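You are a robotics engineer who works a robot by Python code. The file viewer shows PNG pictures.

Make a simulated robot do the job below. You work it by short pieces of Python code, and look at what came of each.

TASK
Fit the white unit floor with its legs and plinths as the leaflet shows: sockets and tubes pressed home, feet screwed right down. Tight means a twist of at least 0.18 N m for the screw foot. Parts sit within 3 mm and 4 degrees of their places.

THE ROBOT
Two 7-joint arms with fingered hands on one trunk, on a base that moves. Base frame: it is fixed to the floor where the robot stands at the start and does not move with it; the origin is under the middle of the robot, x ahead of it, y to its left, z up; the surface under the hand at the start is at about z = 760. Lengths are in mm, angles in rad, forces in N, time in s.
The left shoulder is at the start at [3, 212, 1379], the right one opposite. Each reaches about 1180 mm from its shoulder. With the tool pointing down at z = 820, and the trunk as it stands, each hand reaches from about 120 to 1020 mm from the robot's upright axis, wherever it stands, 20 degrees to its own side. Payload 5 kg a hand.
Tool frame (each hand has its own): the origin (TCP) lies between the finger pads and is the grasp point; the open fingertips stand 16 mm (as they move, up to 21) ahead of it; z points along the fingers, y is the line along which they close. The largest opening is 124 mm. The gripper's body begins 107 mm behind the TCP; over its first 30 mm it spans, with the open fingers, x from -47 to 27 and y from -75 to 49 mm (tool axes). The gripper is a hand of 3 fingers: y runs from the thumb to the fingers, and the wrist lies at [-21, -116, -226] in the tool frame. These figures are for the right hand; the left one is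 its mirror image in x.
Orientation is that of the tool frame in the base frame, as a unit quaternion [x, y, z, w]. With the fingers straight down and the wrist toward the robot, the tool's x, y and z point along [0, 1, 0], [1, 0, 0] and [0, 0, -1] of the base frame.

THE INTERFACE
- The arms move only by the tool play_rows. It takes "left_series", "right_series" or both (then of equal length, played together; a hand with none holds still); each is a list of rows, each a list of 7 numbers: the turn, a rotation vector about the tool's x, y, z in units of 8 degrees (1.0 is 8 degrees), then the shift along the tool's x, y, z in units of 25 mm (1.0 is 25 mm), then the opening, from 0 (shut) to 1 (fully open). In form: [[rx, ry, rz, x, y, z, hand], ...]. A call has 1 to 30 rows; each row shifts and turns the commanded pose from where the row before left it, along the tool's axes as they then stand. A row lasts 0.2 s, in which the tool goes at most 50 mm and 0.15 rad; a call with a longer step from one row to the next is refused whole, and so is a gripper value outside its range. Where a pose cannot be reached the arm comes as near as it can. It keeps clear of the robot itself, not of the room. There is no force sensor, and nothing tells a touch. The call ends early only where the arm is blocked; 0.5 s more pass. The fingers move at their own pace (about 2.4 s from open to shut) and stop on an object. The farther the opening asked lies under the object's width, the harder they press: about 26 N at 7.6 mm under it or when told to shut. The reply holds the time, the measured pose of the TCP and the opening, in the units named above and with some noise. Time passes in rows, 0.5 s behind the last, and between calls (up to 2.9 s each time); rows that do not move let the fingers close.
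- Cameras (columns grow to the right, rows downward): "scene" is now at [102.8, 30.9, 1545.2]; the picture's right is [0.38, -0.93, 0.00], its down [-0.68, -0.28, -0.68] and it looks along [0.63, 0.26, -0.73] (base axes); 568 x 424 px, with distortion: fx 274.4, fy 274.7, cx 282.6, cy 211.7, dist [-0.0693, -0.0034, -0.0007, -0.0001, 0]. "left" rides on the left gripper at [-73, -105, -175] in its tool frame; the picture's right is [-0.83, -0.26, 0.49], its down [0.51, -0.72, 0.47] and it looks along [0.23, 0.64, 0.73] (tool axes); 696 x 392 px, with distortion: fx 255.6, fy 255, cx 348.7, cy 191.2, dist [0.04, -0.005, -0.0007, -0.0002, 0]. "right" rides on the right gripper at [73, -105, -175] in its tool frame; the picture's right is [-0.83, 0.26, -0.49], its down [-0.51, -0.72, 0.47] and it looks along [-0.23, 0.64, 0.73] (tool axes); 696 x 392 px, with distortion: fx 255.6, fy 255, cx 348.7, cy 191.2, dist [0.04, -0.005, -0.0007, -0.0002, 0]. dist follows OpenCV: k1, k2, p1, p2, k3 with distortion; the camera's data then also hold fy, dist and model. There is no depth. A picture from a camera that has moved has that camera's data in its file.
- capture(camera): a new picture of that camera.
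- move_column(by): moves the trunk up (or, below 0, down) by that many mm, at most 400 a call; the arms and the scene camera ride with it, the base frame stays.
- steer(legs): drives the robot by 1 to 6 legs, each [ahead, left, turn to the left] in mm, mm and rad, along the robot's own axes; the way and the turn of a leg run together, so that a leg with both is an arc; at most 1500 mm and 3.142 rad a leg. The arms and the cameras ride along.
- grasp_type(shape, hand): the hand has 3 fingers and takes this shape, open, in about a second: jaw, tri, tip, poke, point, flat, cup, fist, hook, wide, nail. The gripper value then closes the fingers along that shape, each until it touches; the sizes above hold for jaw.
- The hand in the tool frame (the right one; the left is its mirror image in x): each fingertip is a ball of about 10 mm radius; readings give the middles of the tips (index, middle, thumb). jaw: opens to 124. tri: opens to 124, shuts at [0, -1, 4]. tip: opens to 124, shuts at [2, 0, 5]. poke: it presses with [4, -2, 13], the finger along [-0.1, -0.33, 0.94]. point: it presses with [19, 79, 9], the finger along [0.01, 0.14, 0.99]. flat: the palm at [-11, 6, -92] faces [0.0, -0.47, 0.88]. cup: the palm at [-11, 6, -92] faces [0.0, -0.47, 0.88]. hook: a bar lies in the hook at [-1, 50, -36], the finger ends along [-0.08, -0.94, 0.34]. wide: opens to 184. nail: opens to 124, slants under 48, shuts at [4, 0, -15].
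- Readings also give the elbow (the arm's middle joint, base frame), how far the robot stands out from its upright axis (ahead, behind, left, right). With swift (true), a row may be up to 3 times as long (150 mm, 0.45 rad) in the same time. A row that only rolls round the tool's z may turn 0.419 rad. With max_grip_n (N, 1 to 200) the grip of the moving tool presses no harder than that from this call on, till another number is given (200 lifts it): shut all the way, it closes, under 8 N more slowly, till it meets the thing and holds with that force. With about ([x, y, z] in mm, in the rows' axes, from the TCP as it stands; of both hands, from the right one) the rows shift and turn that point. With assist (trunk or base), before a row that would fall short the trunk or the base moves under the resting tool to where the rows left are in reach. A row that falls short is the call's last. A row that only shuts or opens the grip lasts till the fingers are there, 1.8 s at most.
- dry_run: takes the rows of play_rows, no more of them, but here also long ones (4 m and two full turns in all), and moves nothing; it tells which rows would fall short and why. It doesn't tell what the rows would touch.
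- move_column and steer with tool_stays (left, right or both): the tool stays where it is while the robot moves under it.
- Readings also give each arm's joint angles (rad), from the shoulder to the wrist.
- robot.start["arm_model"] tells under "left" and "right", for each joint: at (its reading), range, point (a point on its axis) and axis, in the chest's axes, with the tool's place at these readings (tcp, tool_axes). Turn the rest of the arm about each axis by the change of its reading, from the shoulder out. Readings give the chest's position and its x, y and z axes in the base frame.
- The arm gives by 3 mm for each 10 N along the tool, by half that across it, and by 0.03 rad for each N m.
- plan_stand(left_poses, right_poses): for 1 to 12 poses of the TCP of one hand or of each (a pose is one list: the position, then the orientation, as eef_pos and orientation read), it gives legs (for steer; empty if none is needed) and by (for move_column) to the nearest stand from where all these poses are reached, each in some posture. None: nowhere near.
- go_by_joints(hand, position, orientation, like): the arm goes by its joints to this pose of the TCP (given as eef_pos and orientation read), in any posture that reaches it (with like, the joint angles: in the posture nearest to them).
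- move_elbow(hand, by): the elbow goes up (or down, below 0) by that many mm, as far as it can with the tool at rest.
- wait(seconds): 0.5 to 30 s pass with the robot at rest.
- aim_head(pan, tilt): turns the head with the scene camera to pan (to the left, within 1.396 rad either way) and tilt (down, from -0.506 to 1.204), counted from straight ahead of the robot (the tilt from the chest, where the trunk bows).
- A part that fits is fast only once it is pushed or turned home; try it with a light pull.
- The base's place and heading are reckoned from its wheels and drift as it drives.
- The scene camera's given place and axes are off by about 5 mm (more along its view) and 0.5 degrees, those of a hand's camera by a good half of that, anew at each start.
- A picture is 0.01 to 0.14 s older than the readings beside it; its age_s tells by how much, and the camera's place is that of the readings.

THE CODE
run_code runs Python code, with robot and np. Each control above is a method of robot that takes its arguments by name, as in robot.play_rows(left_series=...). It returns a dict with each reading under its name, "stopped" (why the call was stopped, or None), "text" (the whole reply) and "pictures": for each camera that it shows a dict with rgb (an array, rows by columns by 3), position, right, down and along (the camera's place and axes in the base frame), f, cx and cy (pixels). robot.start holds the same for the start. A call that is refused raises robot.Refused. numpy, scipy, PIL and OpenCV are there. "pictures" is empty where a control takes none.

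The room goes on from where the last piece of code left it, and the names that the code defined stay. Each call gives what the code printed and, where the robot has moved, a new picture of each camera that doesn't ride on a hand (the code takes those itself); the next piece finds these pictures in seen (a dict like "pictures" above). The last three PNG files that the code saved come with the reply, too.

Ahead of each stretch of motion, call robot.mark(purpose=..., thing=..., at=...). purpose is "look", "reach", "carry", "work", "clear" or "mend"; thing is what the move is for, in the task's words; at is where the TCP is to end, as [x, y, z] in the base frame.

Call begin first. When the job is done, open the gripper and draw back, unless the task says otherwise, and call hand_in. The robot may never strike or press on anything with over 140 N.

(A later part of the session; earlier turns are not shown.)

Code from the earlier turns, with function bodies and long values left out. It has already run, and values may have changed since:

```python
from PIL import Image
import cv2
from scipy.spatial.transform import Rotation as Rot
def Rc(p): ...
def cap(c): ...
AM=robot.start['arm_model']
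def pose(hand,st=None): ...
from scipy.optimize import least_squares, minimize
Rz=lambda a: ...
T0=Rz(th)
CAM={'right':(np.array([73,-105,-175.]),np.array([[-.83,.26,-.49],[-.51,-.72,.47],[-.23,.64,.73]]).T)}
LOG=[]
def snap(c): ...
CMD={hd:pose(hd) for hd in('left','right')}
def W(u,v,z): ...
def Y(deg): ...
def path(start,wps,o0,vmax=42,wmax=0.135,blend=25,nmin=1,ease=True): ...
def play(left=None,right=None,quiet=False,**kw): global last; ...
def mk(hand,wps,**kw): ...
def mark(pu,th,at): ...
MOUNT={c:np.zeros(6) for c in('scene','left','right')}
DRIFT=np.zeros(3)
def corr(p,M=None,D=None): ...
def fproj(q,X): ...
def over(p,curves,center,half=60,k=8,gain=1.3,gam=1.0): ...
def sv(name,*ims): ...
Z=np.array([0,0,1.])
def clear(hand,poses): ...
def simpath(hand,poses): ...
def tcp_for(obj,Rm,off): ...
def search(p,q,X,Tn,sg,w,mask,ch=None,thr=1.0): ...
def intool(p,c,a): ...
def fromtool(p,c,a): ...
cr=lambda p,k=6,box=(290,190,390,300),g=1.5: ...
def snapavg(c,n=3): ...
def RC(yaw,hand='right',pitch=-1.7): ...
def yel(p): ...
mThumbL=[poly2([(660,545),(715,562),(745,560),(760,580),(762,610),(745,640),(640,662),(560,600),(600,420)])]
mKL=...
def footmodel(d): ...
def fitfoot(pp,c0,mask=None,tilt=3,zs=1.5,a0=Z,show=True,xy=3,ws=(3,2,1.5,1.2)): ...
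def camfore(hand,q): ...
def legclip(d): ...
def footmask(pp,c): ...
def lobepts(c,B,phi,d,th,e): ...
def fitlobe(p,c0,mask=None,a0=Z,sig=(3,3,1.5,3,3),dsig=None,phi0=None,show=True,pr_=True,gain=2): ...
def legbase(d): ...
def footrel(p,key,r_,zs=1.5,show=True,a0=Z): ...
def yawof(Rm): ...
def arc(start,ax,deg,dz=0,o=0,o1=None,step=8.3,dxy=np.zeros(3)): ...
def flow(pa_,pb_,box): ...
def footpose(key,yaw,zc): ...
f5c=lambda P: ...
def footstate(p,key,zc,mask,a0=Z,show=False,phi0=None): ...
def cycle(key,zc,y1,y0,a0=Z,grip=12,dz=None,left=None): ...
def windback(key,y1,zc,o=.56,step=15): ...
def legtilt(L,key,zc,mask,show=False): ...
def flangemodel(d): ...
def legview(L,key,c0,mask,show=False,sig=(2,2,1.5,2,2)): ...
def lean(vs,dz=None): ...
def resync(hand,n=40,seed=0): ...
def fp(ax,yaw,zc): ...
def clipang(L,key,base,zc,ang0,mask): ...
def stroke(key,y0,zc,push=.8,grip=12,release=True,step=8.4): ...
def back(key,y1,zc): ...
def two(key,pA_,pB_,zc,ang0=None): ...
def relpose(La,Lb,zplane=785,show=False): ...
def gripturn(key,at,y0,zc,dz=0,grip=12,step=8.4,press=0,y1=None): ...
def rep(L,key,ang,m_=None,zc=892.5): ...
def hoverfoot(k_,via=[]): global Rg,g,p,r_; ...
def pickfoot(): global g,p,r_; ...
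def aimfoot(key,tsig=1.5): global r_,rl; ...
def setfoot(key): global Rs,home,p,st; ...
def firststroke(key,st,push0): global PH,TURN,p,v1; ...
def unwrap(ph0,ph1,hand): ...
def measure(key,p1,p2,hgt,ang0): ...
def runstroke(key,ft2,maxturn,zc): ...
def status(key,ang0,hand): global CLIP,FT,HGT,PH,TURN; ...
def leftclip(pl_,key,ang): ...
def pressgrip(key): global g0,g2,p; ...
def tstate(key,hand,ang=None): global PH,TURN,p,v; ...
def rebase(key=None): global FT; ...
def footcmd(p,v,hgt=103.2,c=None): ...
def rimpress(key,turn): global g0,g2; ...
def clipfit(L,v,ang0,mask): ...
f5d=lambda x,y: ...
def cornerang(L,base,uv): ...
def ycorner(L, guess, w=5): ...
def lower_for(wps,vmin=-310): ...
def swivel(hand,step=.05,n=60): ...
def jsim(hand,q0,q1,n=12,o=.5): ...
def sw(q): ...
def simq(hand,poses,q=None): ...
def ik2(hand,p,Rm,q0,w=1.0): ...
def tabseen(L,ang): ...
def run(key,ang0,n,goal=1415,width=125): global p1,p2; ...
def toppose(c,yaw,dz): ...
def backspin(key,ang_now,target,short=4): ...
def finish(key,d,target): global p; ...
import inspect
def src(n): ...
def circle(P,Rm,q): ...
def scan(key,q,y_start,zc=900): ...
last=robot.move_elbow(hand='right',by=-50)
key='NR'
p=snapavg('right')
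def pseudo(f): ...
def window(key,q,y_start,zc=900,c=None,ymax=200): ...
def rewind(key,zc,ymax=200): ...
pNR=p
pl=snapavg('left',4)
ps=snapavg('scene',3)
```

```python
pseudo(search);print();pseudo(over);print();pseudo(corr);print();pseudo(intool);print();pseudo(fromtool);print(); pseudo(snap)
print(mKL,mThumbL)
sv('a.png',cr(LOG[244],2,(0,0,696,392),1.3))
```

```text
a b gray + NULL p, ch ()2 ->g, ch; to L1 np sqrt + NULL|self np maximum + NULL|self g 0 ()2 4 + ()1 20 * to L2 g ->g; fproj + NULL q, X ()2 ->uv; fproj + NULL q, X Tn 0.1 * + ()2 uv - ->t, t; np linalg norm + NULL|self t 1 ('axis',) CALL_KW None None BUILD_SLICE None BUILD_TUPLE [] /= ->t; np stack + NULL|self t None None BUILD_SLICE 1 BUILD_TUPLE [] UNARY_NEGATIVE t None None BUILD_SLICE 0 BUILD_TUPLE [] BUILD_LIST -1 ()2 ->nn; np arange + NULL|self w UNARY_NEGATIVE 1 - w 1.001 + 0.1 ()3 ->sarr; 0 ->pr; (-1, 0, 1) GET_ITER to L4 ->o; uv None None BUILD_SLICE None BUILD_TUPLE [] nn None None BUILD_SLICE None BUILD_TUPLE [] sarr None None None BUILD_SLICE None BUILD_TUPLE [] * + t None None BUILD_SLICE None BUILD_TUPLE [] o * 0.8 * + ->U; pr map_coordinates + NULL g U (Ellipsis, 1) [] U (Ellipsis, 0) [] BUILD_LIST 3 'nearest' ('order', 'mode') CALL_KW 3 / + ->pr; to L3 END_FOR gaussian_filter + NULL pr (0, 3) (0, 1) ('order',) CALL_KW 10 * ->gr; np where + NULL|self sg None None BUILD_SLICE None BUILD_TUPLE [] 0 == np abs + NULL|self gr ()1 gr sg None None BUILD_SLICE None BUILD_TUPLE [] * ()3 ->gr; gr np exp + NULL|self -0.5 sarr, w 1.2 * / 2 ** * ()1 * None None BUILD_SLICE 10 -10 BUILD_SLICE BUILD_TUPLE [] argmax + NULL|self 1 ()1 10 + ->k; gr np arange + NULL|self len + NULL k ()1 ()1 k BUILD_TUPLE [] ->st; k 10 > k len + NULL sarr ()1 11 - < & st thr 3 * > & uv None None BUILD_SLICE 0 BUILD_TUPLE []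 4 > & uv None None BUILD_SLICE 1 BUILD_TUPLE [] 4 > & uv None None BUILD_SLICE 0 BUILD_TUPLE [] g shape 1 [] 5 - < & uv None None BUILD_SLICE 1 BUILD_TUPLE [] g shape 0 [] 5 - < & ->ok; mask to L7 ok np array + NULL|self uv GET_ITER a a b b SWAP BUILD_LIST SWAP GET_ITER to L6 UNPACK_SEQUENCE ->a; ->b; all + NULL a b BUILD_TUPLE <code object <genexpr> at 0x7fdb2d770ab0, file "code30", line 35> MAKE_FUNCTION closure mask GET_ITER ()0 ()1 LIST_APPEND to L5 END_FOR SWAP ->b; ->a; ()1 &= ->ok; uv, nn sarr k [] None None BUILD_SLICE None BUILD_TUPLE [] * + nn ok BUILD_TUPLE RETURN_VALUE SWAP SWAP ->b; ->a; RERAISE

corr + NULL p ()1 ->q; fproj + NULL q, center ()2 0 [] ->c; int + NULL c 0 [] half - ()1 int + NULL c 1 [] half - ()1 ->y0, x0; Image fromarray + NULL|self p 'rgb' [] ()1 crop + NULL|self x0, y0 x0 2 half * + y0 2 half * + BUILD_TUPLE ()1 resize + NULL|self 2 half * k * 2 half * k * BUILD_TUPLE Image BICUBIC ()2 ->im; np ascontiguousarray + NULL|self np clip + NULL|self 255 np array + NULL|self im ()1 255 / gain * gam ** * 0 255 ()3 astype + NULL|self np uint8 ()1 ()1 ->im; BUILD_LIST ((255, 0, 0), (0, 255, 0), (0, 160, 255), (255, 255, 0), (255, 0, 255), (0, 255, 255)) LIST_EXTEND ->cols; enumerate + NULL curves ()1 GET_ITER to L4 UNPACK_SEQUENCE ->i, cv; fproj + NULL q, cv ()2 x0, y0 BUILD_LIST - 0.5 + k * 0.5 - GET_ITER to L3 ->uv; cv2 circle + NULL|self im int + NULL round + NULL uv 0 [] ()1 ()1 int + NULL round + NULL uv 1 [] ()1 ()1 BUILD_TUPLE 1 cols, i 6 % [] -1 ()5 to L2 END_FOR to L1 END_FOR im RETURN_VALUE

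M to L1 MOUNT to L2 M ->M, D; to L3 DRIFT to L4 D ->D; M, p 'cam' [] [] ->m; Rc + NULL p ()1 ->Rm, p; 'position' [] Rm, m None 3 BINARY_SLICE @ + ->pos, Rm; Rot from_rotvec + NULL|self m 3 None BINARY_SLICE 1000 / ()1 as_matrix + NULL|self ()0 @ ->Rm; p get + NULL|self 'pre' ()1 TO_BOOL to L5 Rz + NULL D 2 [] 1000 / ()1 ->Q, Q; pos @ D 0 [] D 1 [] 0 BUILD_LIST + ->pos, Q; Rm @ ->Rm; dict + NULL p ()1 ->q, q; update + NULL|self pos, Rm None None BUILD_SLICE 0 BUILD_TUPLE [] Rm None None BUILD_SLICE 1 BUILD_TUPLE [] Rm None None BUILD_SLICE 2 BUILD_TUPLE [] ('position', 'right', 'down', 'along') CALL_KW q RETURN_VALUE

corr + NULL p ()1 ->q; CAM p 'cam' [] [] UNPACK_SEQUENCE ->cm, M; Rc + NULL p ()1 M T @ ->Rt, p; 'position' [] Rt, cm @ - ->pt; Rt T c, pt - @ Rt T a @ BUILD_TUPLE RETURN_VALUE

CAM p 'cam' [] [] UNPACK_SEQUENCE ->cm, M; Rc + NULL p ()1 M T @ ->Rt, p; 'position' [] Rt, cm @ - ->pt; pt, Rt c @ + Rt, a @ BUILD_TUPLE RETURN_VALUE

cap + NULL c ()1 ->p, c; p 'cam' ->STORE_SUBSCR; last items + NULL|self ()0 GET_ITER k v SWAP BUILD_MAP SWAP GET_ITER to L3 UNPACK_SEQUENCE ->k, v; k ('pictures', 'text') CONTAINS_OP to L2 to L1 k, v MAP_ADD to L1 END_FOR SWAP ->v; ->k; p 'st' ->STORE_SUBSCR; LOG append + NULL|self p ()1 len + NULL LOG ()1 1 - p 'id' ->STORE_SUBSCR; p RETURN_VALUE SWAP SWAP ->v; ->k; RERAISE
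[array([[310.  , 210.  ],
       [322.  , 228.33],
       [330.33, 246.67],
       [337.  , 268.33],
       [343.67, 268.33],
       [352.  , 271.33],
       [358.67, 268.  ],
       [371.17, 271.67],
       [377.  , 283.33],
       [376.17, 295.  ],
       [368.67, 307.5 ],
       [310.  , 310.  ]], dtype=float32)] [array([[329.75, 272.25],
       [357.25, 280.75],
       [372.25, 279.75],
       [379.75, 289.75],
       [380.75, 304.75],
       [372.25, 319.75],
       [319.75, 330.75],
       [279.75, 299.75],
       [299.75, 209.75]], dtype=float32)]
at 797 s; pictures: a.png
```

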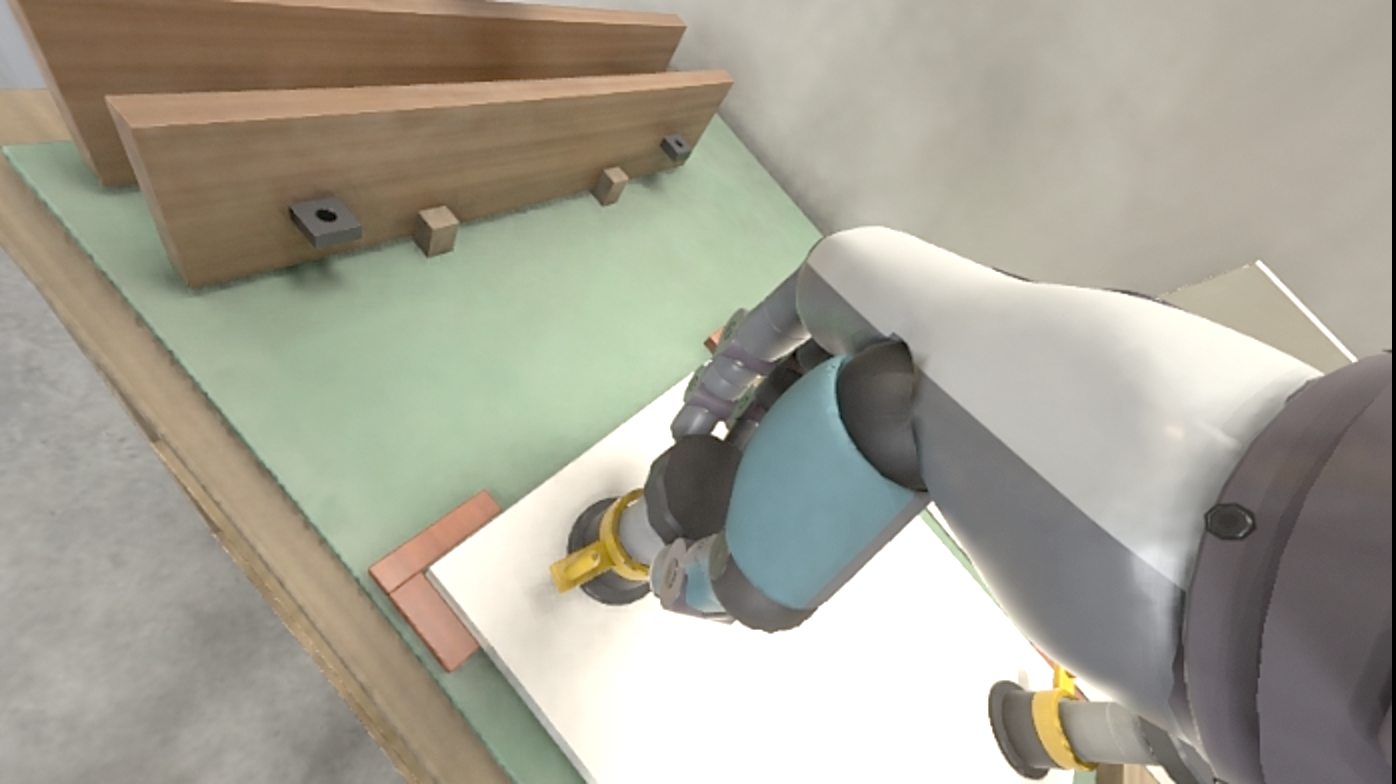

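```python
from scipy.ndimage import map_coordinates,gaussian_filter
def csearch(p,q,X,Tn,w,mask,thr=2.0):
    g=np.sqrt(p['rgb'].astype(float)+4)*20;g=np.stack([g.mean(2)*1.0,(g[...,0]-g[...,1])*.9],-1)
    uv=fproj(q,X);t=fproj(q,X+Tn*.1)-uv;t/=np.linalg.norm(t,axis=1)[:,None];nn=np.stack([-t[:,1],t[:,0]],-1);s=np.arange(-w-1,w+1.001,.1);gr=0
    for c in range(2):
        pr=0
        for o in(-1,0,1):
            U=uv[:,None]+nn[:,None]*s[None,:,None]+t[:,None]*o*.8;pr=pr+map_coordinates(g[...,c],[U[...,1],U[...,0]],order=3,mode='nearest')/3
        gr=gr+(gaussian_filter(pr,(0,3),order=(0,1))*10)**2
    gr=np.sqrt(gr);k=(gr*np.exp(-.5*(s/(w*1.2))**2))[:,10:-10].argmax(1)+10;st=gr[np.arange(len(k)),k]
    ok=(k>10)&(k<len(s)-11)&(st>thr*3)&(uv[:,0]>4)&(uv[:,1]>4)&(uv[:,0]<g.shape[1]-5)&(uv[:,1]<g.shape[0]-5)
    if mask: ok&=np.array([all(cv2.pointPolygonTest(m,(float(a),float(b)),True)<-2.5 for m in mask) for a,b in uv])
    return uv+nn*s[k][:,None],nn,ok
def boxedges(lo,hi):
    E=[]
    for ax in range(3):
        o=[i for i in range(3) if i!=ax]
        for a in(0,1):
            for b in(0,1):
                A=np.zeros(3);A[o[0]]=(lo,hi)[a][o[0]];A[o[1]]=(lo,hi)[b][o[1]];B=A.copy();A[ax]=lo[ax];B[ax]=hi[ax];E.append((A,B))
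    return E
# plinth frame: origin top centre, x along, y to the eye side, z up
def plboxes(D):
    L,T,H,S,ew,el,ez,et,eh,hr=D
    return [(np.array([-L/2,-T/2,-H]),np.array([L/2,T/2,0]))]+[(np.array([s*S-ew/2,T/2,-ez-et]),np.array([s*S+ew/2,T/2+el,-ez])) for s in(-1,1)]
def plpts(D,step=5):
    L,T,H,S,ew,el,ez,et,eh,hr=D;X=[];Tn=[];I=[]
    for j,(lo,hi) in enumerate(plboxes(D)):
        for e,(A,B) in enumerate(boxedges(lo,hi)):
            n=([70,4,16] if j==0 else [5,5,2])[e//4]
            for t in(np.arange(n)+1)/(n+1): X.append(A+(B-A)*t);Tn.append(np.eye(3)[e//4]);I.append(j*12+e)
    for s in(-1,1):
        for a in np.arange(12)*np.pi/6: X.append([s*S+hr*np.cos(a),T/2+eh+hr*np.sin(a),-ez]);Tn.append([-np.sin(a),np.cos(a),0]);I.append(36+(s>0))
    return np.array(X),np.array(Tn),np.array(I)
def hidden(o,X,c,B,boxes,eps=.25):
    o_=(o-c)@B;d=(X-c)@B-o_;h_=np.zeros(len(X),bool)
    for lo,hi in boxes:
        with np.errstate(all='ignore'): a=(lo+eps-o_)/d;b=(hi-eps-o_)/d
        t0=np.minimum(a,b).max(1);t1=np.maximum(a,b).min(1);h_|=(t0<t1)&(t0<1)&(t1>0)
    return h_
def qmove(q,y):
    q=dict(q);Q=Rot.from_rotvec(np.radians(y[3:])).as_matrix();q['position']=np.array(q['position'])+y[:3]
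    for k in('right','down','along'): q[k]=Q@np.array(q[k])
    return q
def omove(ob,y): return ob[0]+ob[1]@y[:3],ob[1]@Rot.from_rotvec(np.radians(y[3:])).as_matrix()
def fitpl(views,objs,D0,dsig,osig,ws=(4,3,2,1.5,1.2),k=3,skip=(),pr_=True,zcon=None):
    """views: (p,mask,camera sigma[6]); objs: (c,B)"""
    nv,no=len(views),len(objs);D0=np.array(D0,float);x=np.zeros(10+6*no+6*nv);qs=[corr(v_[0]) for v_ in views]
    sig=np.r_[dsig,np.tile(osig,no),np.concatenate([v_[2] for v_ in views])]
    un=lambda x:(D0+x[:10],[omove(objs[i],x[10+6*i:16+6*i]) for i in range(no)],[qmove(qs[i],x[10+6*no+6*i:16+6*no+6*i]) for i in range(nv)])
    for w in ws:
        D,ob,qq=un(x);X,Tn,I=plpts(D);data=[]
        for iv in range(nv):
            for io_,(c,B) in enumerate(ob):
                Xw=X@B.T+c;vis=~np.isin(I,skip)&((Xw-qq[iv]['position'])@qq[iv]['along']>40)
                for c2,B2 in ob: vis&=~hidden(qq[iv]['position'],Xw,c2,B2,plboxes(D))
                ix=np.where(vis)[0]
                if len(ix)==0: continue
                m,nn,ok=csearch(views[iv][0],qq[iv],Xw[ix],Tn[ix]@B.T,w,views[iv][1]);data.append((iv,io_,ix[ok],m[ok],nn[ok]))
        def f(x,det=False):
            D,ob,qq=un(x);X=plpts(D)[0];r=[]
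            for iv,io_,ix,m,nn in data:
                e=((fproj(qq[iv],X[ix]@ob[io_][1].T+ob[io_][0])-m)*nn).sum(1) if len(ix) else np.zeros(0);r.append(e if det else np.sign(e)*np.sqrt(np.log1p((e/.4)**2)))
            if det: return r
            return np.concatenate(r+[x/sig]+([[(c[2]-D[2]-zcon)/.3 for c,B in ob]] if zcon else []))
        o=least_squares(f,x,x_scale=np.minimum(sig,1),max_nfev=12);x=o.x
    D,ob,qq=un(x);R_=f(x,True);sd=np.sqrt(np.diag(np.linalg.inv(o.jac.T@o.jac)));X,_,I=plpts(D);ims=[]
    if pr_:
        if np.max(dsig)>.01: print('dims',D,'\n  +-',sd[:10])
        for i,(c,B) in enumerate(ob): print('plinth',i,'c',c@T0,'along',B[:,0]@T0,'yaw %.2f'%np.degrees(np.arctan2(*(B[:,0]@T0)[1::-1])),'up',np.degrees(B[:,2]@T0)[:2],'+-',sd[10+6*i:16+6*i])
    for iv in range(nv):
        im=np.ascontiguousarray(np.array(Image.fromarray(views[iv][0]['rgb']).resize((views[iv][0]['rgb'].shape[1]*k,views[iv][0]['rgb'].shape[0]*k),Image.BICUBIC)));al=[];ee=[]
        for (jv,io_,ix,m,nn),e in zip(data,R_):
            if jv!=iv or not len(ix): continue
            uv=(fproj(qq[iv],X[ix]@ob[io_][1].T+ob[io_][0])+.5)*k-.5;al.append(uv);ee.append(e)
            for a,b in zip(uv,e): cv2.circle(im,(int(round(a[0])),int(round(a[1]))),1,(0,255,0) if abs(b)<.6 else (255,0,0),-1)
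        al=np.concatenate(al);lo=np.maximum(al.min(0)-30,0).astype(int);hi=(al.max(0)+30).astype(int);ims.append(im[lo[1]:hi[1],lo[0]:hi[0]]);ee=np.concatenate(ee)
        if pr_: print('view',views[iv][0].get('id'),'n',len(ee),'good',(abs(ee)<.6).sum(),'med',np.median(abs(ee)).round(2),'cam',x[10+6*no+6*iv:16+6*no+6*iv])
    return D,ob,ims,qq
def plB(yaw): return T0@Rz(np.radians(yaw))   # yaw of the long axis; eye side is 90 deg to its left
hl=lambda pts:(np.array(pts,float)/2).astype(np.float32)
mHL=[hl([(0,390),(160,320),(370,280),(490,232),(560,232),(600,275),(660,325),(725,430),(715,460),(680,462),(665,490),(680,535),(740,538),(755,580),(740,615),(680,625),(640,648),(590,640),(450,535),(400,620),(330,700),(220,784),(0,784)])]
mHR=[np.stack([697-mHL[0][:,0],mHL[0][:,1]],1).astype(np.float32)]
D0=[400,14,96.5,145.3,20,22,50,8,11,4]
ob0=[(W(621.8,459,869),plB(180.8)),(W(618.5,523,869),plB(181.2))]
CS=[1,1,1,.15,.15,.15]
D,ob,ims,qq=fitpl([(pl,mHL,CS),(LOG[244],mHR,CS),(ps,[],[2,2,2,.2,.2,.2])],ob0,D0,[3,1.5,3,2,3,3,3,2,2,1],[5,5,3,2,.3,2],ws=(5,4,3,2,1.5,1.2),zcon=772.5)
sv('a.png',ims[0]);sv('b.png',ims[1]);sv('c.png',ims[2])
```

```text
dims [400.24  14.77  97.76 145.44  21.14  23.22  48.77   1.13   9.8    3.74] 
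  +- [0.67 0.06 0.24 0.27 0.25 0.2  0.18 0.32 0.19 0.11]
plinth 0 c [621.1  458.66 870.25] along [-1.   -0.02  0.  ] yaw -179.12 up [0.17 0.7 ] +- [0.91 0.83 0.29 0.1  0.1  0.09]
plinth 1 c [620.51 523.58 870.38] along [-1.   -0.02  0.  ] yaw -179.10 up [0.08 0.11] +- [0.93 0.83 0.29 0.1  0.1  0.09]
view 311 n 364 good 358 med 0.1 cam [ 0.48 -0.76 -0.35  0.36  0.06  0.15]
view 244 n 436 good 412 med 0.15 cam [-0.21 -0.73 -2.54  0.1  -0.07  0.03]
view 312 n 676 good 639 med 0.13 cam [-1.26  5.9   5.5  -0.53 -0.01  0.11]
at 797 s; pictures: a.png, b.png, c.png
```

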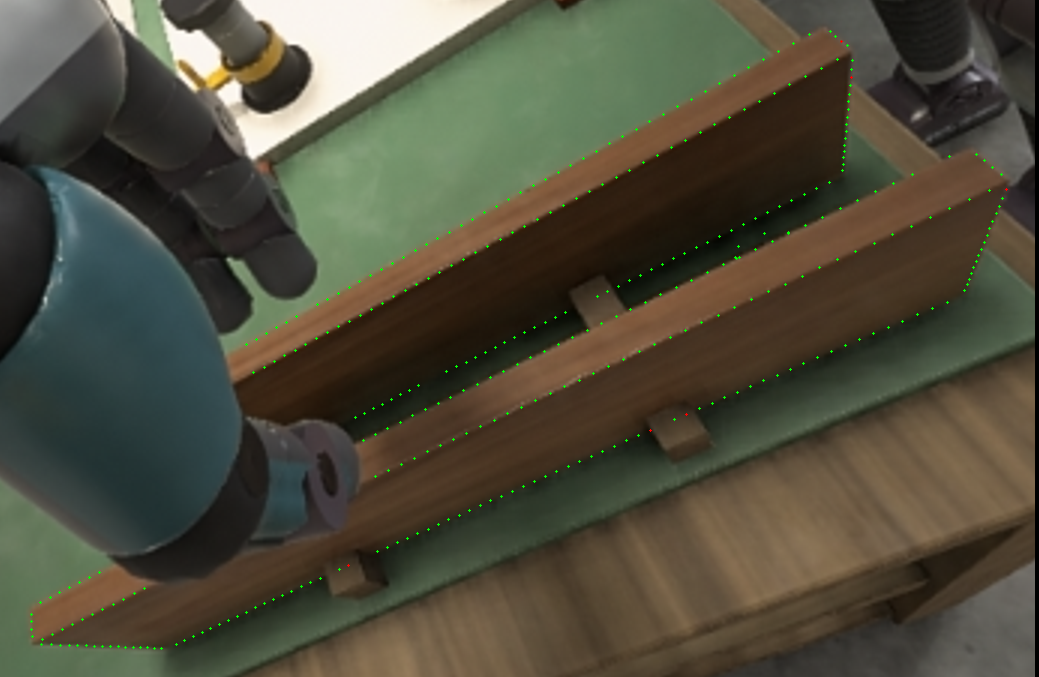

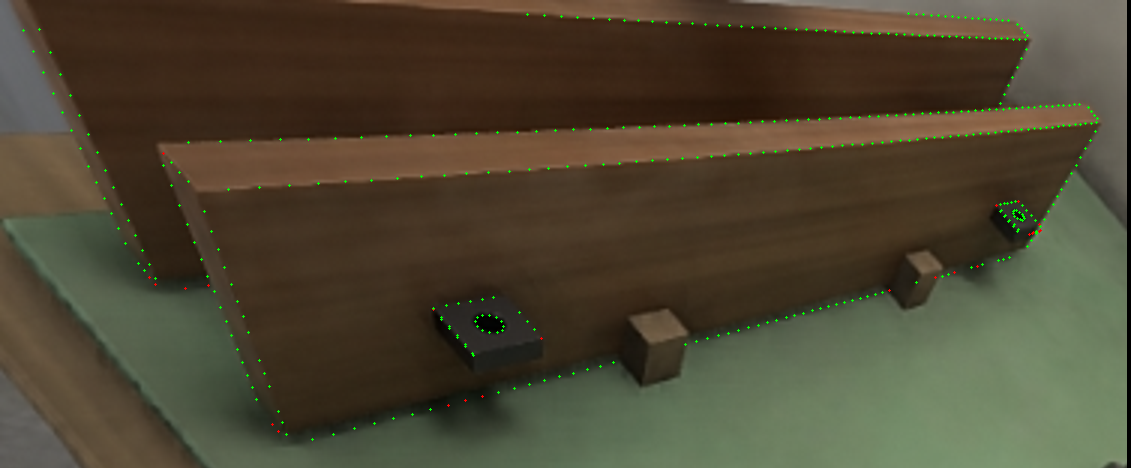

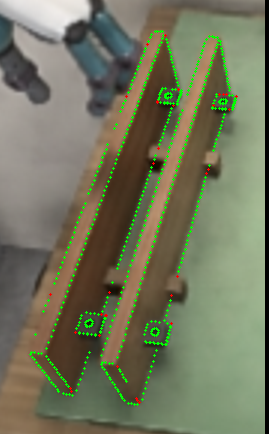

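```python
eye=ob[0][0]+ob[0][1]@np.array([145.4,17,-49])
cand=[]
for i,L in enumerate(LOG):
    if L['cam']=='scene' or L.get('pre'): continue
    q_=corr(L);d=eye-q_['position']
    if d@q_['along']<50: continue
    uv=fproj(q_,eye)[0]
    ms=mHR if L['cam']=='right' else mHL
    if 20<uv[0]<676 and 20<uv[1]<372 and cv2.pointPolygonTest(ms[0],(float(uv[0]),float(uv[1])),True)<-12 and (q_['position']@T0)[1]<430 and np.linalg.norm(d)<420:
        cand.append((i,L['cam'],(q_['position']@T0).round(),uv.round(),round(np.linalg.norm(d))))
for c_ in cand[::2]: print(c_)
print(len(cand))
```

```text
(41, 'right', array([ 378.,  201., 1014.]), array([109.,  37.]), 321)
(43, 'right', array([359., 240., 983.]), array([161.,  37.]), 281)
(65, 'right', array([ 389.,  200., 1077.]), array([116.,  88.]), 360)
(67, 'right', array([ 365.,  243., 1038.]), array([162.,  89.]), 312)
(69, 'right', array([ 365.,  242., 1040.]), array([161.,  87.]), 314)
(93, 'right', array([ 413.,  107., 1058.]), array([343., 127.]), 412)
(96, 'right', array([ 415.,  105., 1005.]), array([365., 104.]), 385)
(241, 'right', array([ 381.,  153., 1078.]), array([290., 110.]), 395)
(243, 'right', array([ 370.,  242., 1065.]), array([163., 109.]), 330)
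(245, 'right', array([ 368.,  206., 1078.]), array([217., 104.]), 362)
(247, 'right', array([ 368.,  184., 1095.]), array([240., 112.]), 389)
(249, 'right', array([ 370.,  186., 1088.]), array([243., 109.]), 382)
(251, 'right', array([ 371.,  242., 1093.]), array([149., 125.]), 350)
(253, 'right', array([ 373.,  248., 1073.]), array([150., 117.]), 332)
(255, 'right', array([ 401.,  301., 1071.]), array([ 36., 187.]), 294)
(257, 'right', array([ 371.,  194., 1113.]), array([237., 124.]), 394)
31
at 797 s; pictures: none, as the robot has not moved
```

```python
_cs=csearch
def csearch(p,q,X,Tn,w,mask,thr=1.0): return _cs(p,q,X,Tn,w,mask,thr)
ids=[43,67,69,244,255,253,245]
D1=D.copy();D1[7]=7;D1[5]=21
vs=[(LOG[i],mHR,[1.5,1.5,1.5,.2,.2,.2]) for i in ids]+[(pl,mHL,CS)]
D2,ob2,ims,qq=fitpl(vs,ob,D1,[.5,1,2,1,2,2,2,1.5,2,1],[3,3,3,1,.3,1],ws=(4,2.5,1.5,1.2,1.2),zcon=772.5,k=2)
def eyecrop(L,q_,ob_,D_,s=1,half=22,k=11,gam=.5):
    X,_,I=plpts(D_);c,B=ob_;Xw=X@B.T+c;vis=~hidden(q_['position'],Xw,c,B,plboxes(D_))&(I>=12);uv=fproj(q_,Xw[vis]);c0=fproj(q_,c+B@np.array([s*D_[3],17,-D_[6]]))[0];x0,y0=(c0-half).astype(int)
    im=np.array(Image.fromarray(L['rgb']).crop((x0,y0,x0+2*half,y0+2*half)).resize((2*half*k,2*half*k),Image.BICUBIC));im=np.ascontiguousarray(np.clip(255*(im/255*1.6)**gam,0,255).astype(np.uint8))
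    for a in(uv-[x0,y0]+.5)*k-.5: cv2.circle(im,(int(round(a[0])),int(round(a[1]))),1,(255,255,0),-1)
    return im
sv('a.png',*[eyecrop(LOG[i],qq[ids.index(i)],ob2[0],D2) for i in(43,244,255)])
```

```text
dims [400.11  14.95  99.13 145.28  21.78  19.9   48.76   9.48   9.92   3.96] 
  +- [0.39 0.04 0.16 0.15 0.07 0.07 0.08 0.08 0.08 0.04]
plinth 0 c [621.32 458.7  871.54] along [-1.   -0.01  0.  ] yaw -179.20 up [0.08 0.74] +- [0.61 0.59 0.23 0.08 0.07 0.07]
plinth 1 c [620.7  523.7  871.61] along [-1.   -0.01  0.  ] yaw -179.21 up [0.03 0.36] +- [0.63 0.6  0.24 0.09 0.07 0.07]
view 43 n 196 good 183 med 0.19 cam [ 0.52 -0.1  -1.1  -0.08 -0.03  0.02]
view 67 n 381 good 366 med 0.1 cam [-0.7  -0.49  0.33 -0.13 -0.   -0.  ]
view 69 n 385 good 369 med 0.11 cam [-0.38  1.12  0.59 -0.12  0.04  0.01]
view 244 n 467 good 454 med 0.1 cam [-0.04 -0.68 -0.05 -0.09 -0.09  0.06]
view 255 n 240 good 225 med 0.1 cam [-1.05  0.54  1.06 -0.29  0.08  0.16]
view 253 n 460 good 445 med 0.1 cam [-0.54  0.79 -1.12 -0.09 -0.04  0.  ]
view 245 n 531 good 508 med 0.1 cam [ 0.18  0.64  0.43 -0.09 -0.04 -0.02]
view 311 n 372 good 359 med 0.1 cam [ 0.85 -0.83  0.82  0.42  0.03  0.04]
at 797 s; pictures: a.png
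```

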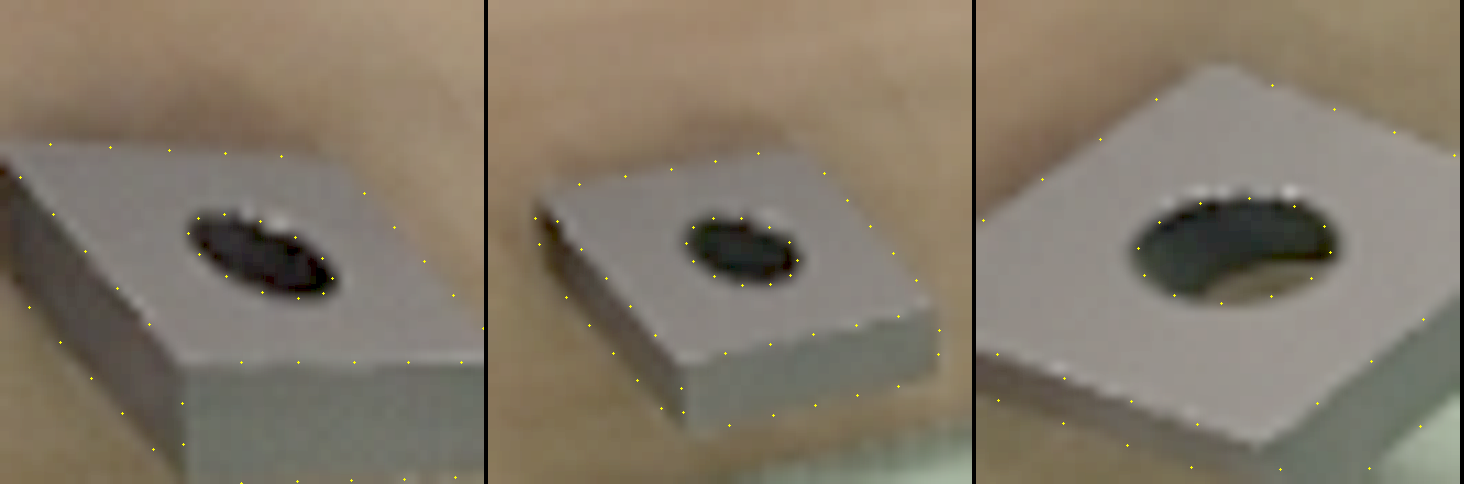

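```python
DP=np.array([400,15,99.2,145.3,21.8,20,48.8,9.5,10,4.0]);PL1,PL2=ob2
qL=np.array(last['left_joint angles']);st0=CMD['left']
print(st0[0]@T0,yawof(st0[1]),pose('left')[0]@T0)
def seq(wps,q,start,hand='left'):
    for w in wps:
        pa=path(start,[w],.3);sm=simq(hand,pa,q);q=sm[-1,3:10];start=pa[-1][:2]
        print((w[0]@T0).round(),'yaw %.0f'%yawof(w[1]),'el',sm[-1,:3].round(),'minv',sm[:,1].min().round(),'q',q.round(2),'err',sm[:,10].max().round(1),'cam',camfore(hand,q),'stand',clear(hand,pa).min())
    return q,start
wps=[(W(620,523,850),Y(-89.2),.3),(W(620,523,985),Y(-89.2),0),(W(500,300,990),Y(-30),0),(W(441,70,990),Y(.8),0),(W(441,70,867),Y(.8),0),(W(441,70,950),Y(.8),0),
 (W(560,330,960),Y(50),0),(W(621,459,930),Y(90.8),0),(W(621,459,850),Y(90.8),0),(W(621,459,985),Y(90.8),0),(W(620,330,990),Y(30),0),(W(690,150,990),Y(.8),0),(W(710,72,980),Y(.8),0),(W(710,72,867),Y(.8),0)]
seq(wps,qL,st0)
print(AM['left']['range'])
qR=np.array(last['right_joint angles'])
for w in [(W(600,-215,950),Y(35),.5),(W(600,-215,930),Y(25),.5),(W(500,-260,960),Y(0),.5),(W(560,-240,950),Y(10),.5)]:
    seq([w],qR,CMD['right'],'right')
```

```text
[621.7  527.29 984.59] -89.13609884797471 [621.45 529.1  985.2 ]
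[620. 523. 850.] yaw -89 el [ 216.  767. 1100.] minv 767.0 q [ 0.51  0.9  -0.53  1.62  1.57 -1.34 -1.27] err 0.0 cam (84, 68) stand 259.0
[620. 523. 985.] yaw -89 el [ 229.  793. 1146.] minv 771.0 q [ 0.61  0.98 -0.47  1.77  1.66 -1.46 -1.1 ] err 0.0 cam (90, 58) stand 261.0
[500. 300. 990.] yaw -30 el [ 184.  703. 1020.] minv 703.0 q [ 0.35  0.71 -0.54  2.45  0.56 -1.5   0.44] err 0.0 cam (-23, 105) stand 276.0
[441.  70. 990.] yaw 1 el [199. 404. 917.] minv 404.0 q [ 0.35  0.06 -1.    2.32 -0.35 -2.    0.82] err 6.1 cam (-37, 101) stand 266.0
[441.  70. 867.] yaw 1 el [164. 461. 911.] minv 417.0 q [ 0.28  0.18 -1.06  2.16 -0.34 -1.76  0.98] err 0.4 cam (-63, 87) stand 283.0
[441.  70. 950.] yaw 1 el [198. 426. 917.] minv 426.0 q [ 0.35  0.11 -1.04  2.27 -0.33 -1.95  0.9 ] err 0.0 cam (-46, 97) stand 283.0
[560. 330. 960.] yaw 50 el [150. 405. 906.] minv 405.0 q [ 0.22  0.03 -0.4   2.25 -0.61 -2.    0.91] err 5.9 cam (-44, 98) stand 255.0
[621. 459. 930.] yaw 91 el [224. 313. 934.] minv 313.0 q [ 0.38 -0.2   0.02  1.93 -0.95 -2.    1.11] err 10.2 cam (-56, 92) stand 225.0
[621. 459. 850.] yaw 91 el [188. 400. 914.] minv 340.0 q [ 0.3  -0.   -0.13  1.85 -0.69 -2.    1.4 ] err 5.8 cam (-69, 83) stand 237.0
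[621. 459. 985.] yaw 91 el [253. 269. 957.] minv 269.0 q [ 0.45 -0.29  0.08  1.98 -1.1  -2.    0.95] err 5.9 cam (-47, 97) stand 239.0
[620. 330. 990.] yaw 30 el [208. 426. 920.] minv 277.0 q [ 0.34  0.07 -0.33  2.2  -0.36 -1.92  0.65] err 6.3 cam (-28, 104) stand 235.0
[690. 150. 990.] yaw 1 el [282. 371. 950.] minv 371.0 q [ 0.51 -0.04 -0.51  1.94 -0.16 -1.74  0.47] err 0.0 cam (-20, 106) stand 60.0
[710.  72. 980.] yaw 1 el [300. 321. 966.] minv 321.0 q [ 0.57 -0.14 -0.58  1.78 -0.23 -1.69  0.54] err 0.0 cam (-29, 103) stand 20.0
[710.  72. 867.] yaw 1 el [276. 364. 947.] minv 325.0 q [ 0.51 -0.04 -0.67  1.66 -0.2  -1.48  0.67] err 0.0 cam (-50, 95) stand 14.0
[[-1.15192, 2.96706], [-0.40143, 2.56563], [-2.56563, 2.56563], [0.03491, 2.51327], [-2.86234, 2.86234], [-2.00713, 2.00713], [-3.00197, 3.00197]]
[ 600. -215.  950.] yaw 35 el [  97. -370. 1053.] minv -370.0 q [ 0.09  0.82  0.12  1.98  1.11 -1.3  -0.37] err 0.0 cam (43, 98) stand 129.0
[ 600. -215.  930.] yaw 25 el [  83. -357. 1039.] minv -357.0 q [ 0.05  0.78  0.12  2.01  0.96 -1.26 -0.2 ] err 0.0 cam (27, 104) stand 128.0
[ 500. -260.  960.] yaw -0 el [ -27. -331. 1028.] minv -331.0 q [-0.24  0.68  0.42  2.28  0.73 -1.35  0.17] err 0.0 cam (-3, 108) stand 221.0
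[ 560. -240.  950.] yaw 10 el [  36. -347. 1031.] minv -347.0 q [-0.08  0.74  0.27  2.14  0.81 -1.31  0.05] err 0.0 cam (8, 107) stand 164.0
at 797 s; pictures: none, as the robot has not moved
```

```python
LEG={'FR':W(652.5,-73.5,789.3),'FL':W(649.5,216,789.3),'NL':W(499,215.5,789.3),'NR':W(502.5,-75,789.3)}
PINREL={'FR':(42.2,1.6),'FL':(42,1.7),'NL':(-41.3,-1.9),'NR':(-41.8,-3.0)}
PIN={k:LEG[k]+T0@np.r_[PINREL[k],60.5] for k in LEG}
def vcam(hand,P,Rm):
    cm,M=CAM[hand];q=dict(pl if hand=='left' else pNR);Rc_=Rm@M;q.update(position=P+Rm@cm,right=Rc_[:,0],down=Rc_[:,1],along=Rc_[:,2]);return q
def seen_(hand,P,Rm,X,others=()):
    q=vcam(hand,P,Rm);d=X-q['position']
    if d@q['along']<60: return -99,None
    uv=fproj(q,X)[0];mg=min(uv[0],696-uv[0],uv[1],392-uv[1],-cv2.pointPolygonTest((mHR if hand=='right' else mHL)[0],(float(uv[0]),float(uv[1])),True))
    for k,b in LEG.items():
        for z in(885,894.5):
            t=(z-q['position'][2])/d[2];mg=min(mg,(np.linalg.norm((q['position']+d*t-b)[:2])-26.5)*3)
    return mg,uv
out=[];rng=np.random.default_rng(1)
for i in range(60000):
    P=W(rng.uniform(540,720),rng.uniform(-200,60),rng.uniform(935,1030));yw=rng.uniform(10,90);tl=rng.uniform(-1,1,2)*15
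    Rm=Y(yw)@Rot.from_rotvec(np.radians([*tl,0])).as_matrix();cp=vcam('right',P,Rm)['position']@T0
    if cp[0]<472 or cp[0]>560: continue
    m1=seen_('right',P,Rm,PIN['NR']-5*Z)[0];m2=seen_('right',P,Rm,PIN['NL']-5*Z)[0]
    if min(m1,m2)<22: continue
    out.append((P,yw,tl,Rm,cp,m1,m2))
print(len(out));res=[]
for P,yw,tl,Rm,cp,m1,m2 in out[:250]:
    pa=path(CMD['right'],[(P,Rm,.4)],.5,vmax=60,wmax=.25);sm=simq('right',pa,qR)
    res.append((sm[:,1].min(),(P@T0).round(),round(yw),tl.round(),cp.round(),round(m1),round(m2),sm[-1,8].round(2),camfore('right',sm[-1,3:10]),clear('right',pa[-1:])[0]))
for r in sorted(res,key=lambda r:-r[0])[:25]: print(r)
```

```text
7689
(np.float64(-268.14734335379984), array([ 566.,  -45., 1013.]), 25, array([12., 14.]), array([ 497.,  -49., 1218.]), 32, 64, np.float64(-1.81), (22, 105), np.float64(144.0))
(np.float64(-275.9099866939435), array([ 600.,  -47., 1026.]), 29, array([10., -4.]), array([ 494.,   -7., 1212.]), 27, 35, np.float64(-1.8), (29, 104), np.float64(125.0))
(np.float64(-278.91392373259896), array([557., -58., 992.]), 21, array([12.,  5.]), array([ 474.,  -30., 1190.]), 41, 70, np.float64(-1.76), (17, 106), np.float64(153.0))
(np.float64(-282.42746457235756), array([ 549.,  -15., 1020.]), 45, array([ 9., 14.]), array([ 476.,  -48., 1221.]), 31, 69, np.float64(-1.78), (42, 99), np.float64(170.0))
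(np.float64(-290.4271188531763), array([ 627.,   33., 1010.]), 73, array([ 8., -6.]), array([ 517.,  -17., 1190.]), 23, 55, np.float64(-1.67), (75, 77), np.float64(132.0))
(np.float64(-293.0273810580388), array([588.,  18., 995.]), 72, array([9., 5.]), array([ 510.,  -37., 1190.]), 25, 61, np.float64(-1.75), (75, 77), np.float64(155.0))
(np.float64(-295.42700856467815), array([572.,  -0., 975.]), 66, array([ 6., 12.]), array([ 504.,  -65., 1171.]), 24, 73, np.float64(-1.7), (70, 82), np.float64(157.0))
(np.float64(-295.89176647916935), array([584.,  27., 936.]), 74, array([13., -5.]), array([ 481.,   -9., 1123.]), 33, 69, np.float64(-1.62), (73, 79), np.float64(165.0))
(np.float64(-298.22048442995094), array([583., -43., 985.]), 44, array([6., 6.]), array([ 484.,  -65., 1177.]), 34, 77, np.float64(-1.62), (45, 98), np.float64(140.0))
(np.float64(-298.6501151908257), array([609.,  34., 962.]), 81, array([14., -8.]), array([ 501.,  -13., 1144.]), 28, 64, np.float64(-1.63), (81, 71), np.float64(154.0))
(np.float64(-299.0338998433746), array([589., -31., 999.]), 58, array([11.,  3.]), array([ 499.,  -55., 1195.]), 30, 68, np.float64(-1.74), (63, 87), np.float64(143.0))
(np.float64(-300.0855898152751), array([603., -30., 953.]), 57, array([12., -4.]), array([ 495.,  -39., 1140.]), 29, 41, np.float64(-1.62), (61, 89), np.float64(134.0))
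(np.float64(-300.87743058304375), array([ 588.,  -67., 1019.]), 44, array([ 4., 14.]), array([ 501., -110., 1213.]), 32, 77, np.float64(-1.67), (48, 96), np.float64(138.0))
(np.float64(-301.9798368523899), array([579., -44., 985.]), 46, array([2., 9.]), array([ 480.,  -84., 1174.]), 24, 83, np.float64(-1.57), (46, 97), np.float64(145.0))
(np.float64(-302.21356573323254), array([579., -71., 944.]), 51, array([ 9., 15.]), array([ 512., -115., 1146.]), 24, 92, np.float64(-1.66), (61, 89), np.float64(137.0))
(np.float64(-303.72582184371686), array([ 620.,    1., 1026.]), 64, array([  8., -12.]), array([ 485.,  -24., 1193.]), 37, 65, np.float64(-1.61), (64, 86), np.float64(136.0))
(np.float64(-304.02962041160265), array([ 593.,   24., 1011.]), 75, array([ 5., -3.]), array([ 490.,  -41., 1190.]), 30, 68, np.float64(-1.64), (75, 77), np.float64(167.0))
(np.float64(-306.14290112906576), array([ 596., -105., 1013.]), 33, array([ 8., 13.]), array([ 513., -121., 1212.]), 28, 77, np.float64(-1.7), (39, 100), np.float64(122.0))
(np.float64(-306.2732206099495), array([ 576.,  -42., 1018.]), 52, array([10.,  1.]), array([ 476.,  -55., 1211.]), 39, 71, np.float64(-1.73), (54, 93), np.float64(159.0))
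(np.float64(-308.5348935878665), array([ 585.,  -93., 1016.]), 32, array([7., 8.]), array([ 489.,  -97., 1211.]), 35, 77, np.float64(-1.68), (34, 102), np.float64(138.0))
(np.float64(-308.79870323101153), array([ 585., -146.,  971.]), 21, array([13., 13.]), array([ 516., -140., 1176.]), 28, 29, np.float64(-1.68), (29, 103), np.float64(119.0))
(np.float64(-309.61157509953586), array([609.,  11., 985.]), 79, array([ 12., -10.]), array([ 494.,  -35., 1163.]), 31, 61, np.float64(-1.62), (79, 73), np.float64(157.0))
(np.float64(-310.5099298515298), array([597., -96., 977.]), 34, array([3., 9.]), array([ 491., -114., 1165.]), 35, 74, np.float64(-1.52), (37, 101), np.float64(123.0))
(np.float64(-312.0390161814862), array([614., -21., 966.]), 59, array([  7., -11.]), array([ 479.,  -38., 1135.]), 37, 33, np.float64(-1.48), (56, 92), np.float64(135.0))
(np.float64(-312.38692119285645), array([ 651., -149.,  935.]), 43, array([-7., 13.]), array([ 535., -212., 1108.]), 36, 42, np.float64(-1.39), (61, 89), np.float64(79.0))
at 797 s; pictures: none, as the robot has not moved
```

```python
def pltool(L,ob0,mask,osig=(4,4,4,2,2,2),ws=(4,3,2,1.5,1.2),pr_=True,skip=()):
    D_,o,ims,_=fitpl([(L,mask,[1e-3]*6)],[ob0],DP,[1e-3]*10,list(osig),ws=ws,pr_=pr_,k=2,skip=skip);c,B=o[0]
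    ct=intool(L,c,Z)[0];Bt=np.stack([intool(L,c,B[:,i])[1] for i in range(3)],1)
    if pr_: print('in tool',ct,'x',Bt[:,0].round(4),'up',np.degrees(Bt[:,2])[:2])
    return dict(c=c,B=B,ct=ct,Bt=Bt,im=ims[0])
c_=resync('left',25);CMD['left']=c_
t2=pltool(pl,PL2,mHL)
Rt=PL2[1]@t2['Bt'].T;print('true tool rot vs cmd',np.degrees(Rot.from_matrix(Rt@CMD['left'][1].T).as_rotvec())@T0)
cw=CMD['left'][0]+Rt@t2['ct'];print('plinth by command',cw@T0,'by fit',PL2[0]@T0,'left only',t2['c']@T0)
RgL=RC(-89.2,pitch=-1.1);gL=tcp_for(np.r_[cw[:2],871.6],RgL,[1.5,-.5,-20.5]);print(gL@T0)
wR=(W(588,-55,965),Y(45)@Rot.from_rotvec(np.radians([6,8,0])).as_matrix(),.3)
print([seen_('right',wR[0],wR[1],PIN[k]-5*Z) for k in('NR','NL')],vcam('right',*wR[:2])['position']@T0)
paR=mk('right',[(W(520,-66,958),Y(8),.5),wR],vmax=30,blend=15);smR=simpath('right',paR)
paL=mk('left',[(gL+45*Z,RgL,.3),(gL,RgL,.3)],vmax=24,blend=10);smL=simpath('left',paL);print(len(paR),len(paL))
```

```text
left 25 shift [-0.14  1.04  1.14] rot [ 0.07 -0.09  0.27] res [0.17 0.14 0.29] per tip 0.61
plinth 0 c [619.3  522.6  872.06] along [-1.   -0.01 -0.  ] yaw -179.22 up [-0.06  0.83] +- [0.54 0.12 0.31 0.06 0.21 0.07]
view 311 n 212 good 200 med 0.1 cam [ 0.  0. -0.  0. -0.  0.]
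in tool [ -4.89   5.58 111.93] x [-1.   -0.01  0.  ] up [-0.12 -1.07]
true tool rot vs cmd [0.62 0.29 0.1 ]
plinth by command [616.46 524.02 873.75] by fit [620.7  523.7  871.61] left only [619.3  522.6  872.06]
[614.97 523.11 851.11]
[(np.float64(30.87737441770863), array([200.98, 350.41])), (np.float64(83.01607267695236), array([143.16, 110.79]))] [ 493.45  -82.22 1158.32]
sim: elbow v -309.0 -248.0 z 959.0 1014.0 end elbow [ 186. -308. 1014.] q [ 0.33  0.66 -0.14  2.05  1.07 -1.57 -0.22] err 0.0 stand 132.0
sim: elbow v 770.0 793.0 z 1101.0 1144.0 end elbow [ 211.  770. 1101.] q [ 0.49  0.9  -0.52  1.63  1.59 -1.34 -1.28] err 0.0 stand 261.0
8 7
at 797 s; pictures: scene
```

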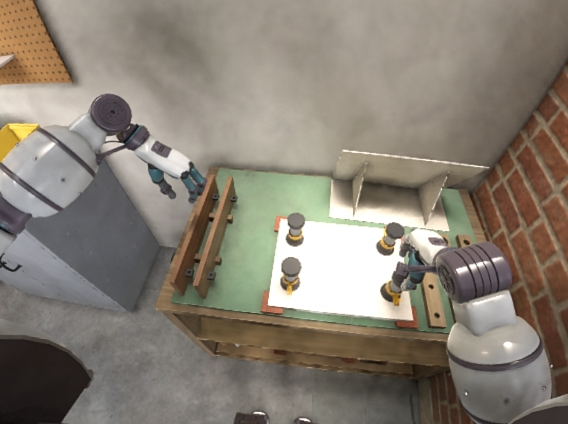

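```python
print(fromtool(pl,np.zeros(3),Z)[0]@T0,np.array(pl['st']['left_eef_pos'])@T0,CMD['left'][0]@T0)
for i in range(4):
    L=cap('left');L['cam']='left';print(fromtool(L,np.zeros(3),Z)[0]@T0,np.array(L['position'])@T0)
print(CAM['left'],MOUNT['left'],DRIFT)
print(np.array(pl['position'])@T0,corr(pl)['position']@T0)
```

```text
[624.23 527.82 984.  ] [621.45 529.1  985.2 ] [621.57 528.32 985.72]
[624.23 527.82 984.  ] [ 546.48  631.78 1161.  ]
[624.23 527.82 984.  ] [ 546.48  631.78 1161.  ]
[624.23 527.82 984.  ] [ 546.48  631.78 1161.  ]
[624.23 527.82 984.  ] [ 546.48  631.78 1161.  ]
(array([ -75.75, -106.35, -176.44]), array([[-0.83,  0.51,  0.23],
       [-0.26, -0.72,  0.64],
       [ 0.49,  0.47,  0.73]])) [ 0.41 -1.72  3.93 -0.86 -6.35  1.58] [-0.28 -6.52  3.65]
[ 546.48  631.78 1161.  ] [ 546.25  628.13 1158.72]
at 797 s; pictures: none, as the robot has not moved
```

```python
for hd in('left','right'):
    A_=[];R_=[]
    for L in LOG:
        if L['cam']!=hd: continue
        P_,Rm_=pose(hd,L['st']);A_.append((np.array(L['position'])-P_)@Rm_);R_.append(np.degrees(Rot.from_matrix(Rm_.T@Rc(L)@CAM[hd][1].T).as_rotvec()))
    print(hd,len(A_),np.mean(A_,0),np.std(A_,0),np.mean(R_,0),np.std(R_,0),CAM[hd][0])
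Lx=[L for L in LOG if L['cam']=='left'][-6:]
for L in Lx: print(L['id'],fromtool(L,np.zeros(3),Z)[0]@T0,pose('left',L['st'])[0]@T0)
```

```text
left 34 [ -73.66 -104.84 -175.54] [1.   0.97 0.83] [ 0.05 -0.05 -0.1 ] [0.07 0.07 0.07] [ -75.75 -106.35 -176.44]
right 270 [  73.38 -105.33 -175.06] [0.96 0.97 0.83] [-0.02  0.03  0.04] [0.08 0.09 0.08] [  73.38 -105.43 -174.79]
147 [625.16 527.15 984.14] [621.83 529.76 985.7 ]
157 [624.28 528.04 983.65] [622.11 529.63 985.8 ]
173 [624.2  528.02 983.93] [621.64 528.98 987.1 ]
203 [624.02 528.02 983.5 ] [620.56 528.29 985.8 ]
212 [624.17 528.32 983.55] [620.62 528.88 985.6 ]
311 [624.23 527.82 984.  ] [621.45 529.1  985.2 ]
at 797 s; pictures: none, as the robot has not moved
```

```python
CAM['left']=(np.array([-73.5,-104.9,-175.4]),CAM['left'][1])
t2=pltool(pl,PL2,mHL,pr_=False);cw=CMD['left'][0]+Rt@(t2['ct']-[0,.5,0]);print(cw@T0)
gL=tcp_for(np.r_[cw[:2]+(T0@[.6,0,0])[:2],871.8],RgL,[1.5,-.5,-20.8]);print(gL@T0)
paL=mk('left',[(gL+45*Z,RgL,.3),(gL,RgL,.3)],vmax=22,blend=10)
mark("reach","plinth",gL)
play(left=paL,right=paR)
p=snapavg('left');t=pltool(p,PL2,mHL)
pr=snapavg('right')
sv('a.png',cr(p,2,(0,0,696,392),1.3));sv('b.png',t['im']);sv('c.png',cr(pr,2,(0,0,696,392),1.1))
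print(last['left_fingertips'])
```

```text
[618.73 523.14 872.69]
[617.84 522.22 851.01]
left t 799.1 tcp [617.35 522.8  852.  ] err [-0.49  0.59  0.99] rot [-0.28 -0.04 -0.11] w 36.7 
   elbow [ 212.65  767.35 1100.5 ] q [0.496, 0.894, -0.513, 1.618, 1.587, -1.344, -1.288] chest [28.9, 197.7, 1380.6]  
right t 799.1 tcp [587.59 -55.96 963.9 ] err [-0.41 -0.96 -1.1 ] rot [-0.41  0.18 -0.09] w 38.7 
   elbow [ 189.02 -320.84 1026.1 ] q [0.339, 0.696, -0.168, 2.047, 1.082, -1.539, -0.204] chest [28.9, 197.7, 1380.6]  
plinth 0 c [622.16 522.65 875.72] along [-1.   -0.02 -0.01] yaw -178.98 up [-0.53 -1.31] +- [0.48 0.29 0.44 0.09 0.12 0.07]
view 313 n 147 good 140 med 0.11 cam [-0.  0. -0.  0.  0. -0.]
in tool [  4.24  -0.85 -23.99] x [-1.    0.    0.01] up [-0.51  2.54]
[[-8.2, 27.3, 5.5], [15.2, 26.9, 4.4], [-0.9, -30.1, 4.5]]
at 801 s; pictures: scene, a.png, b.png, c.png
```

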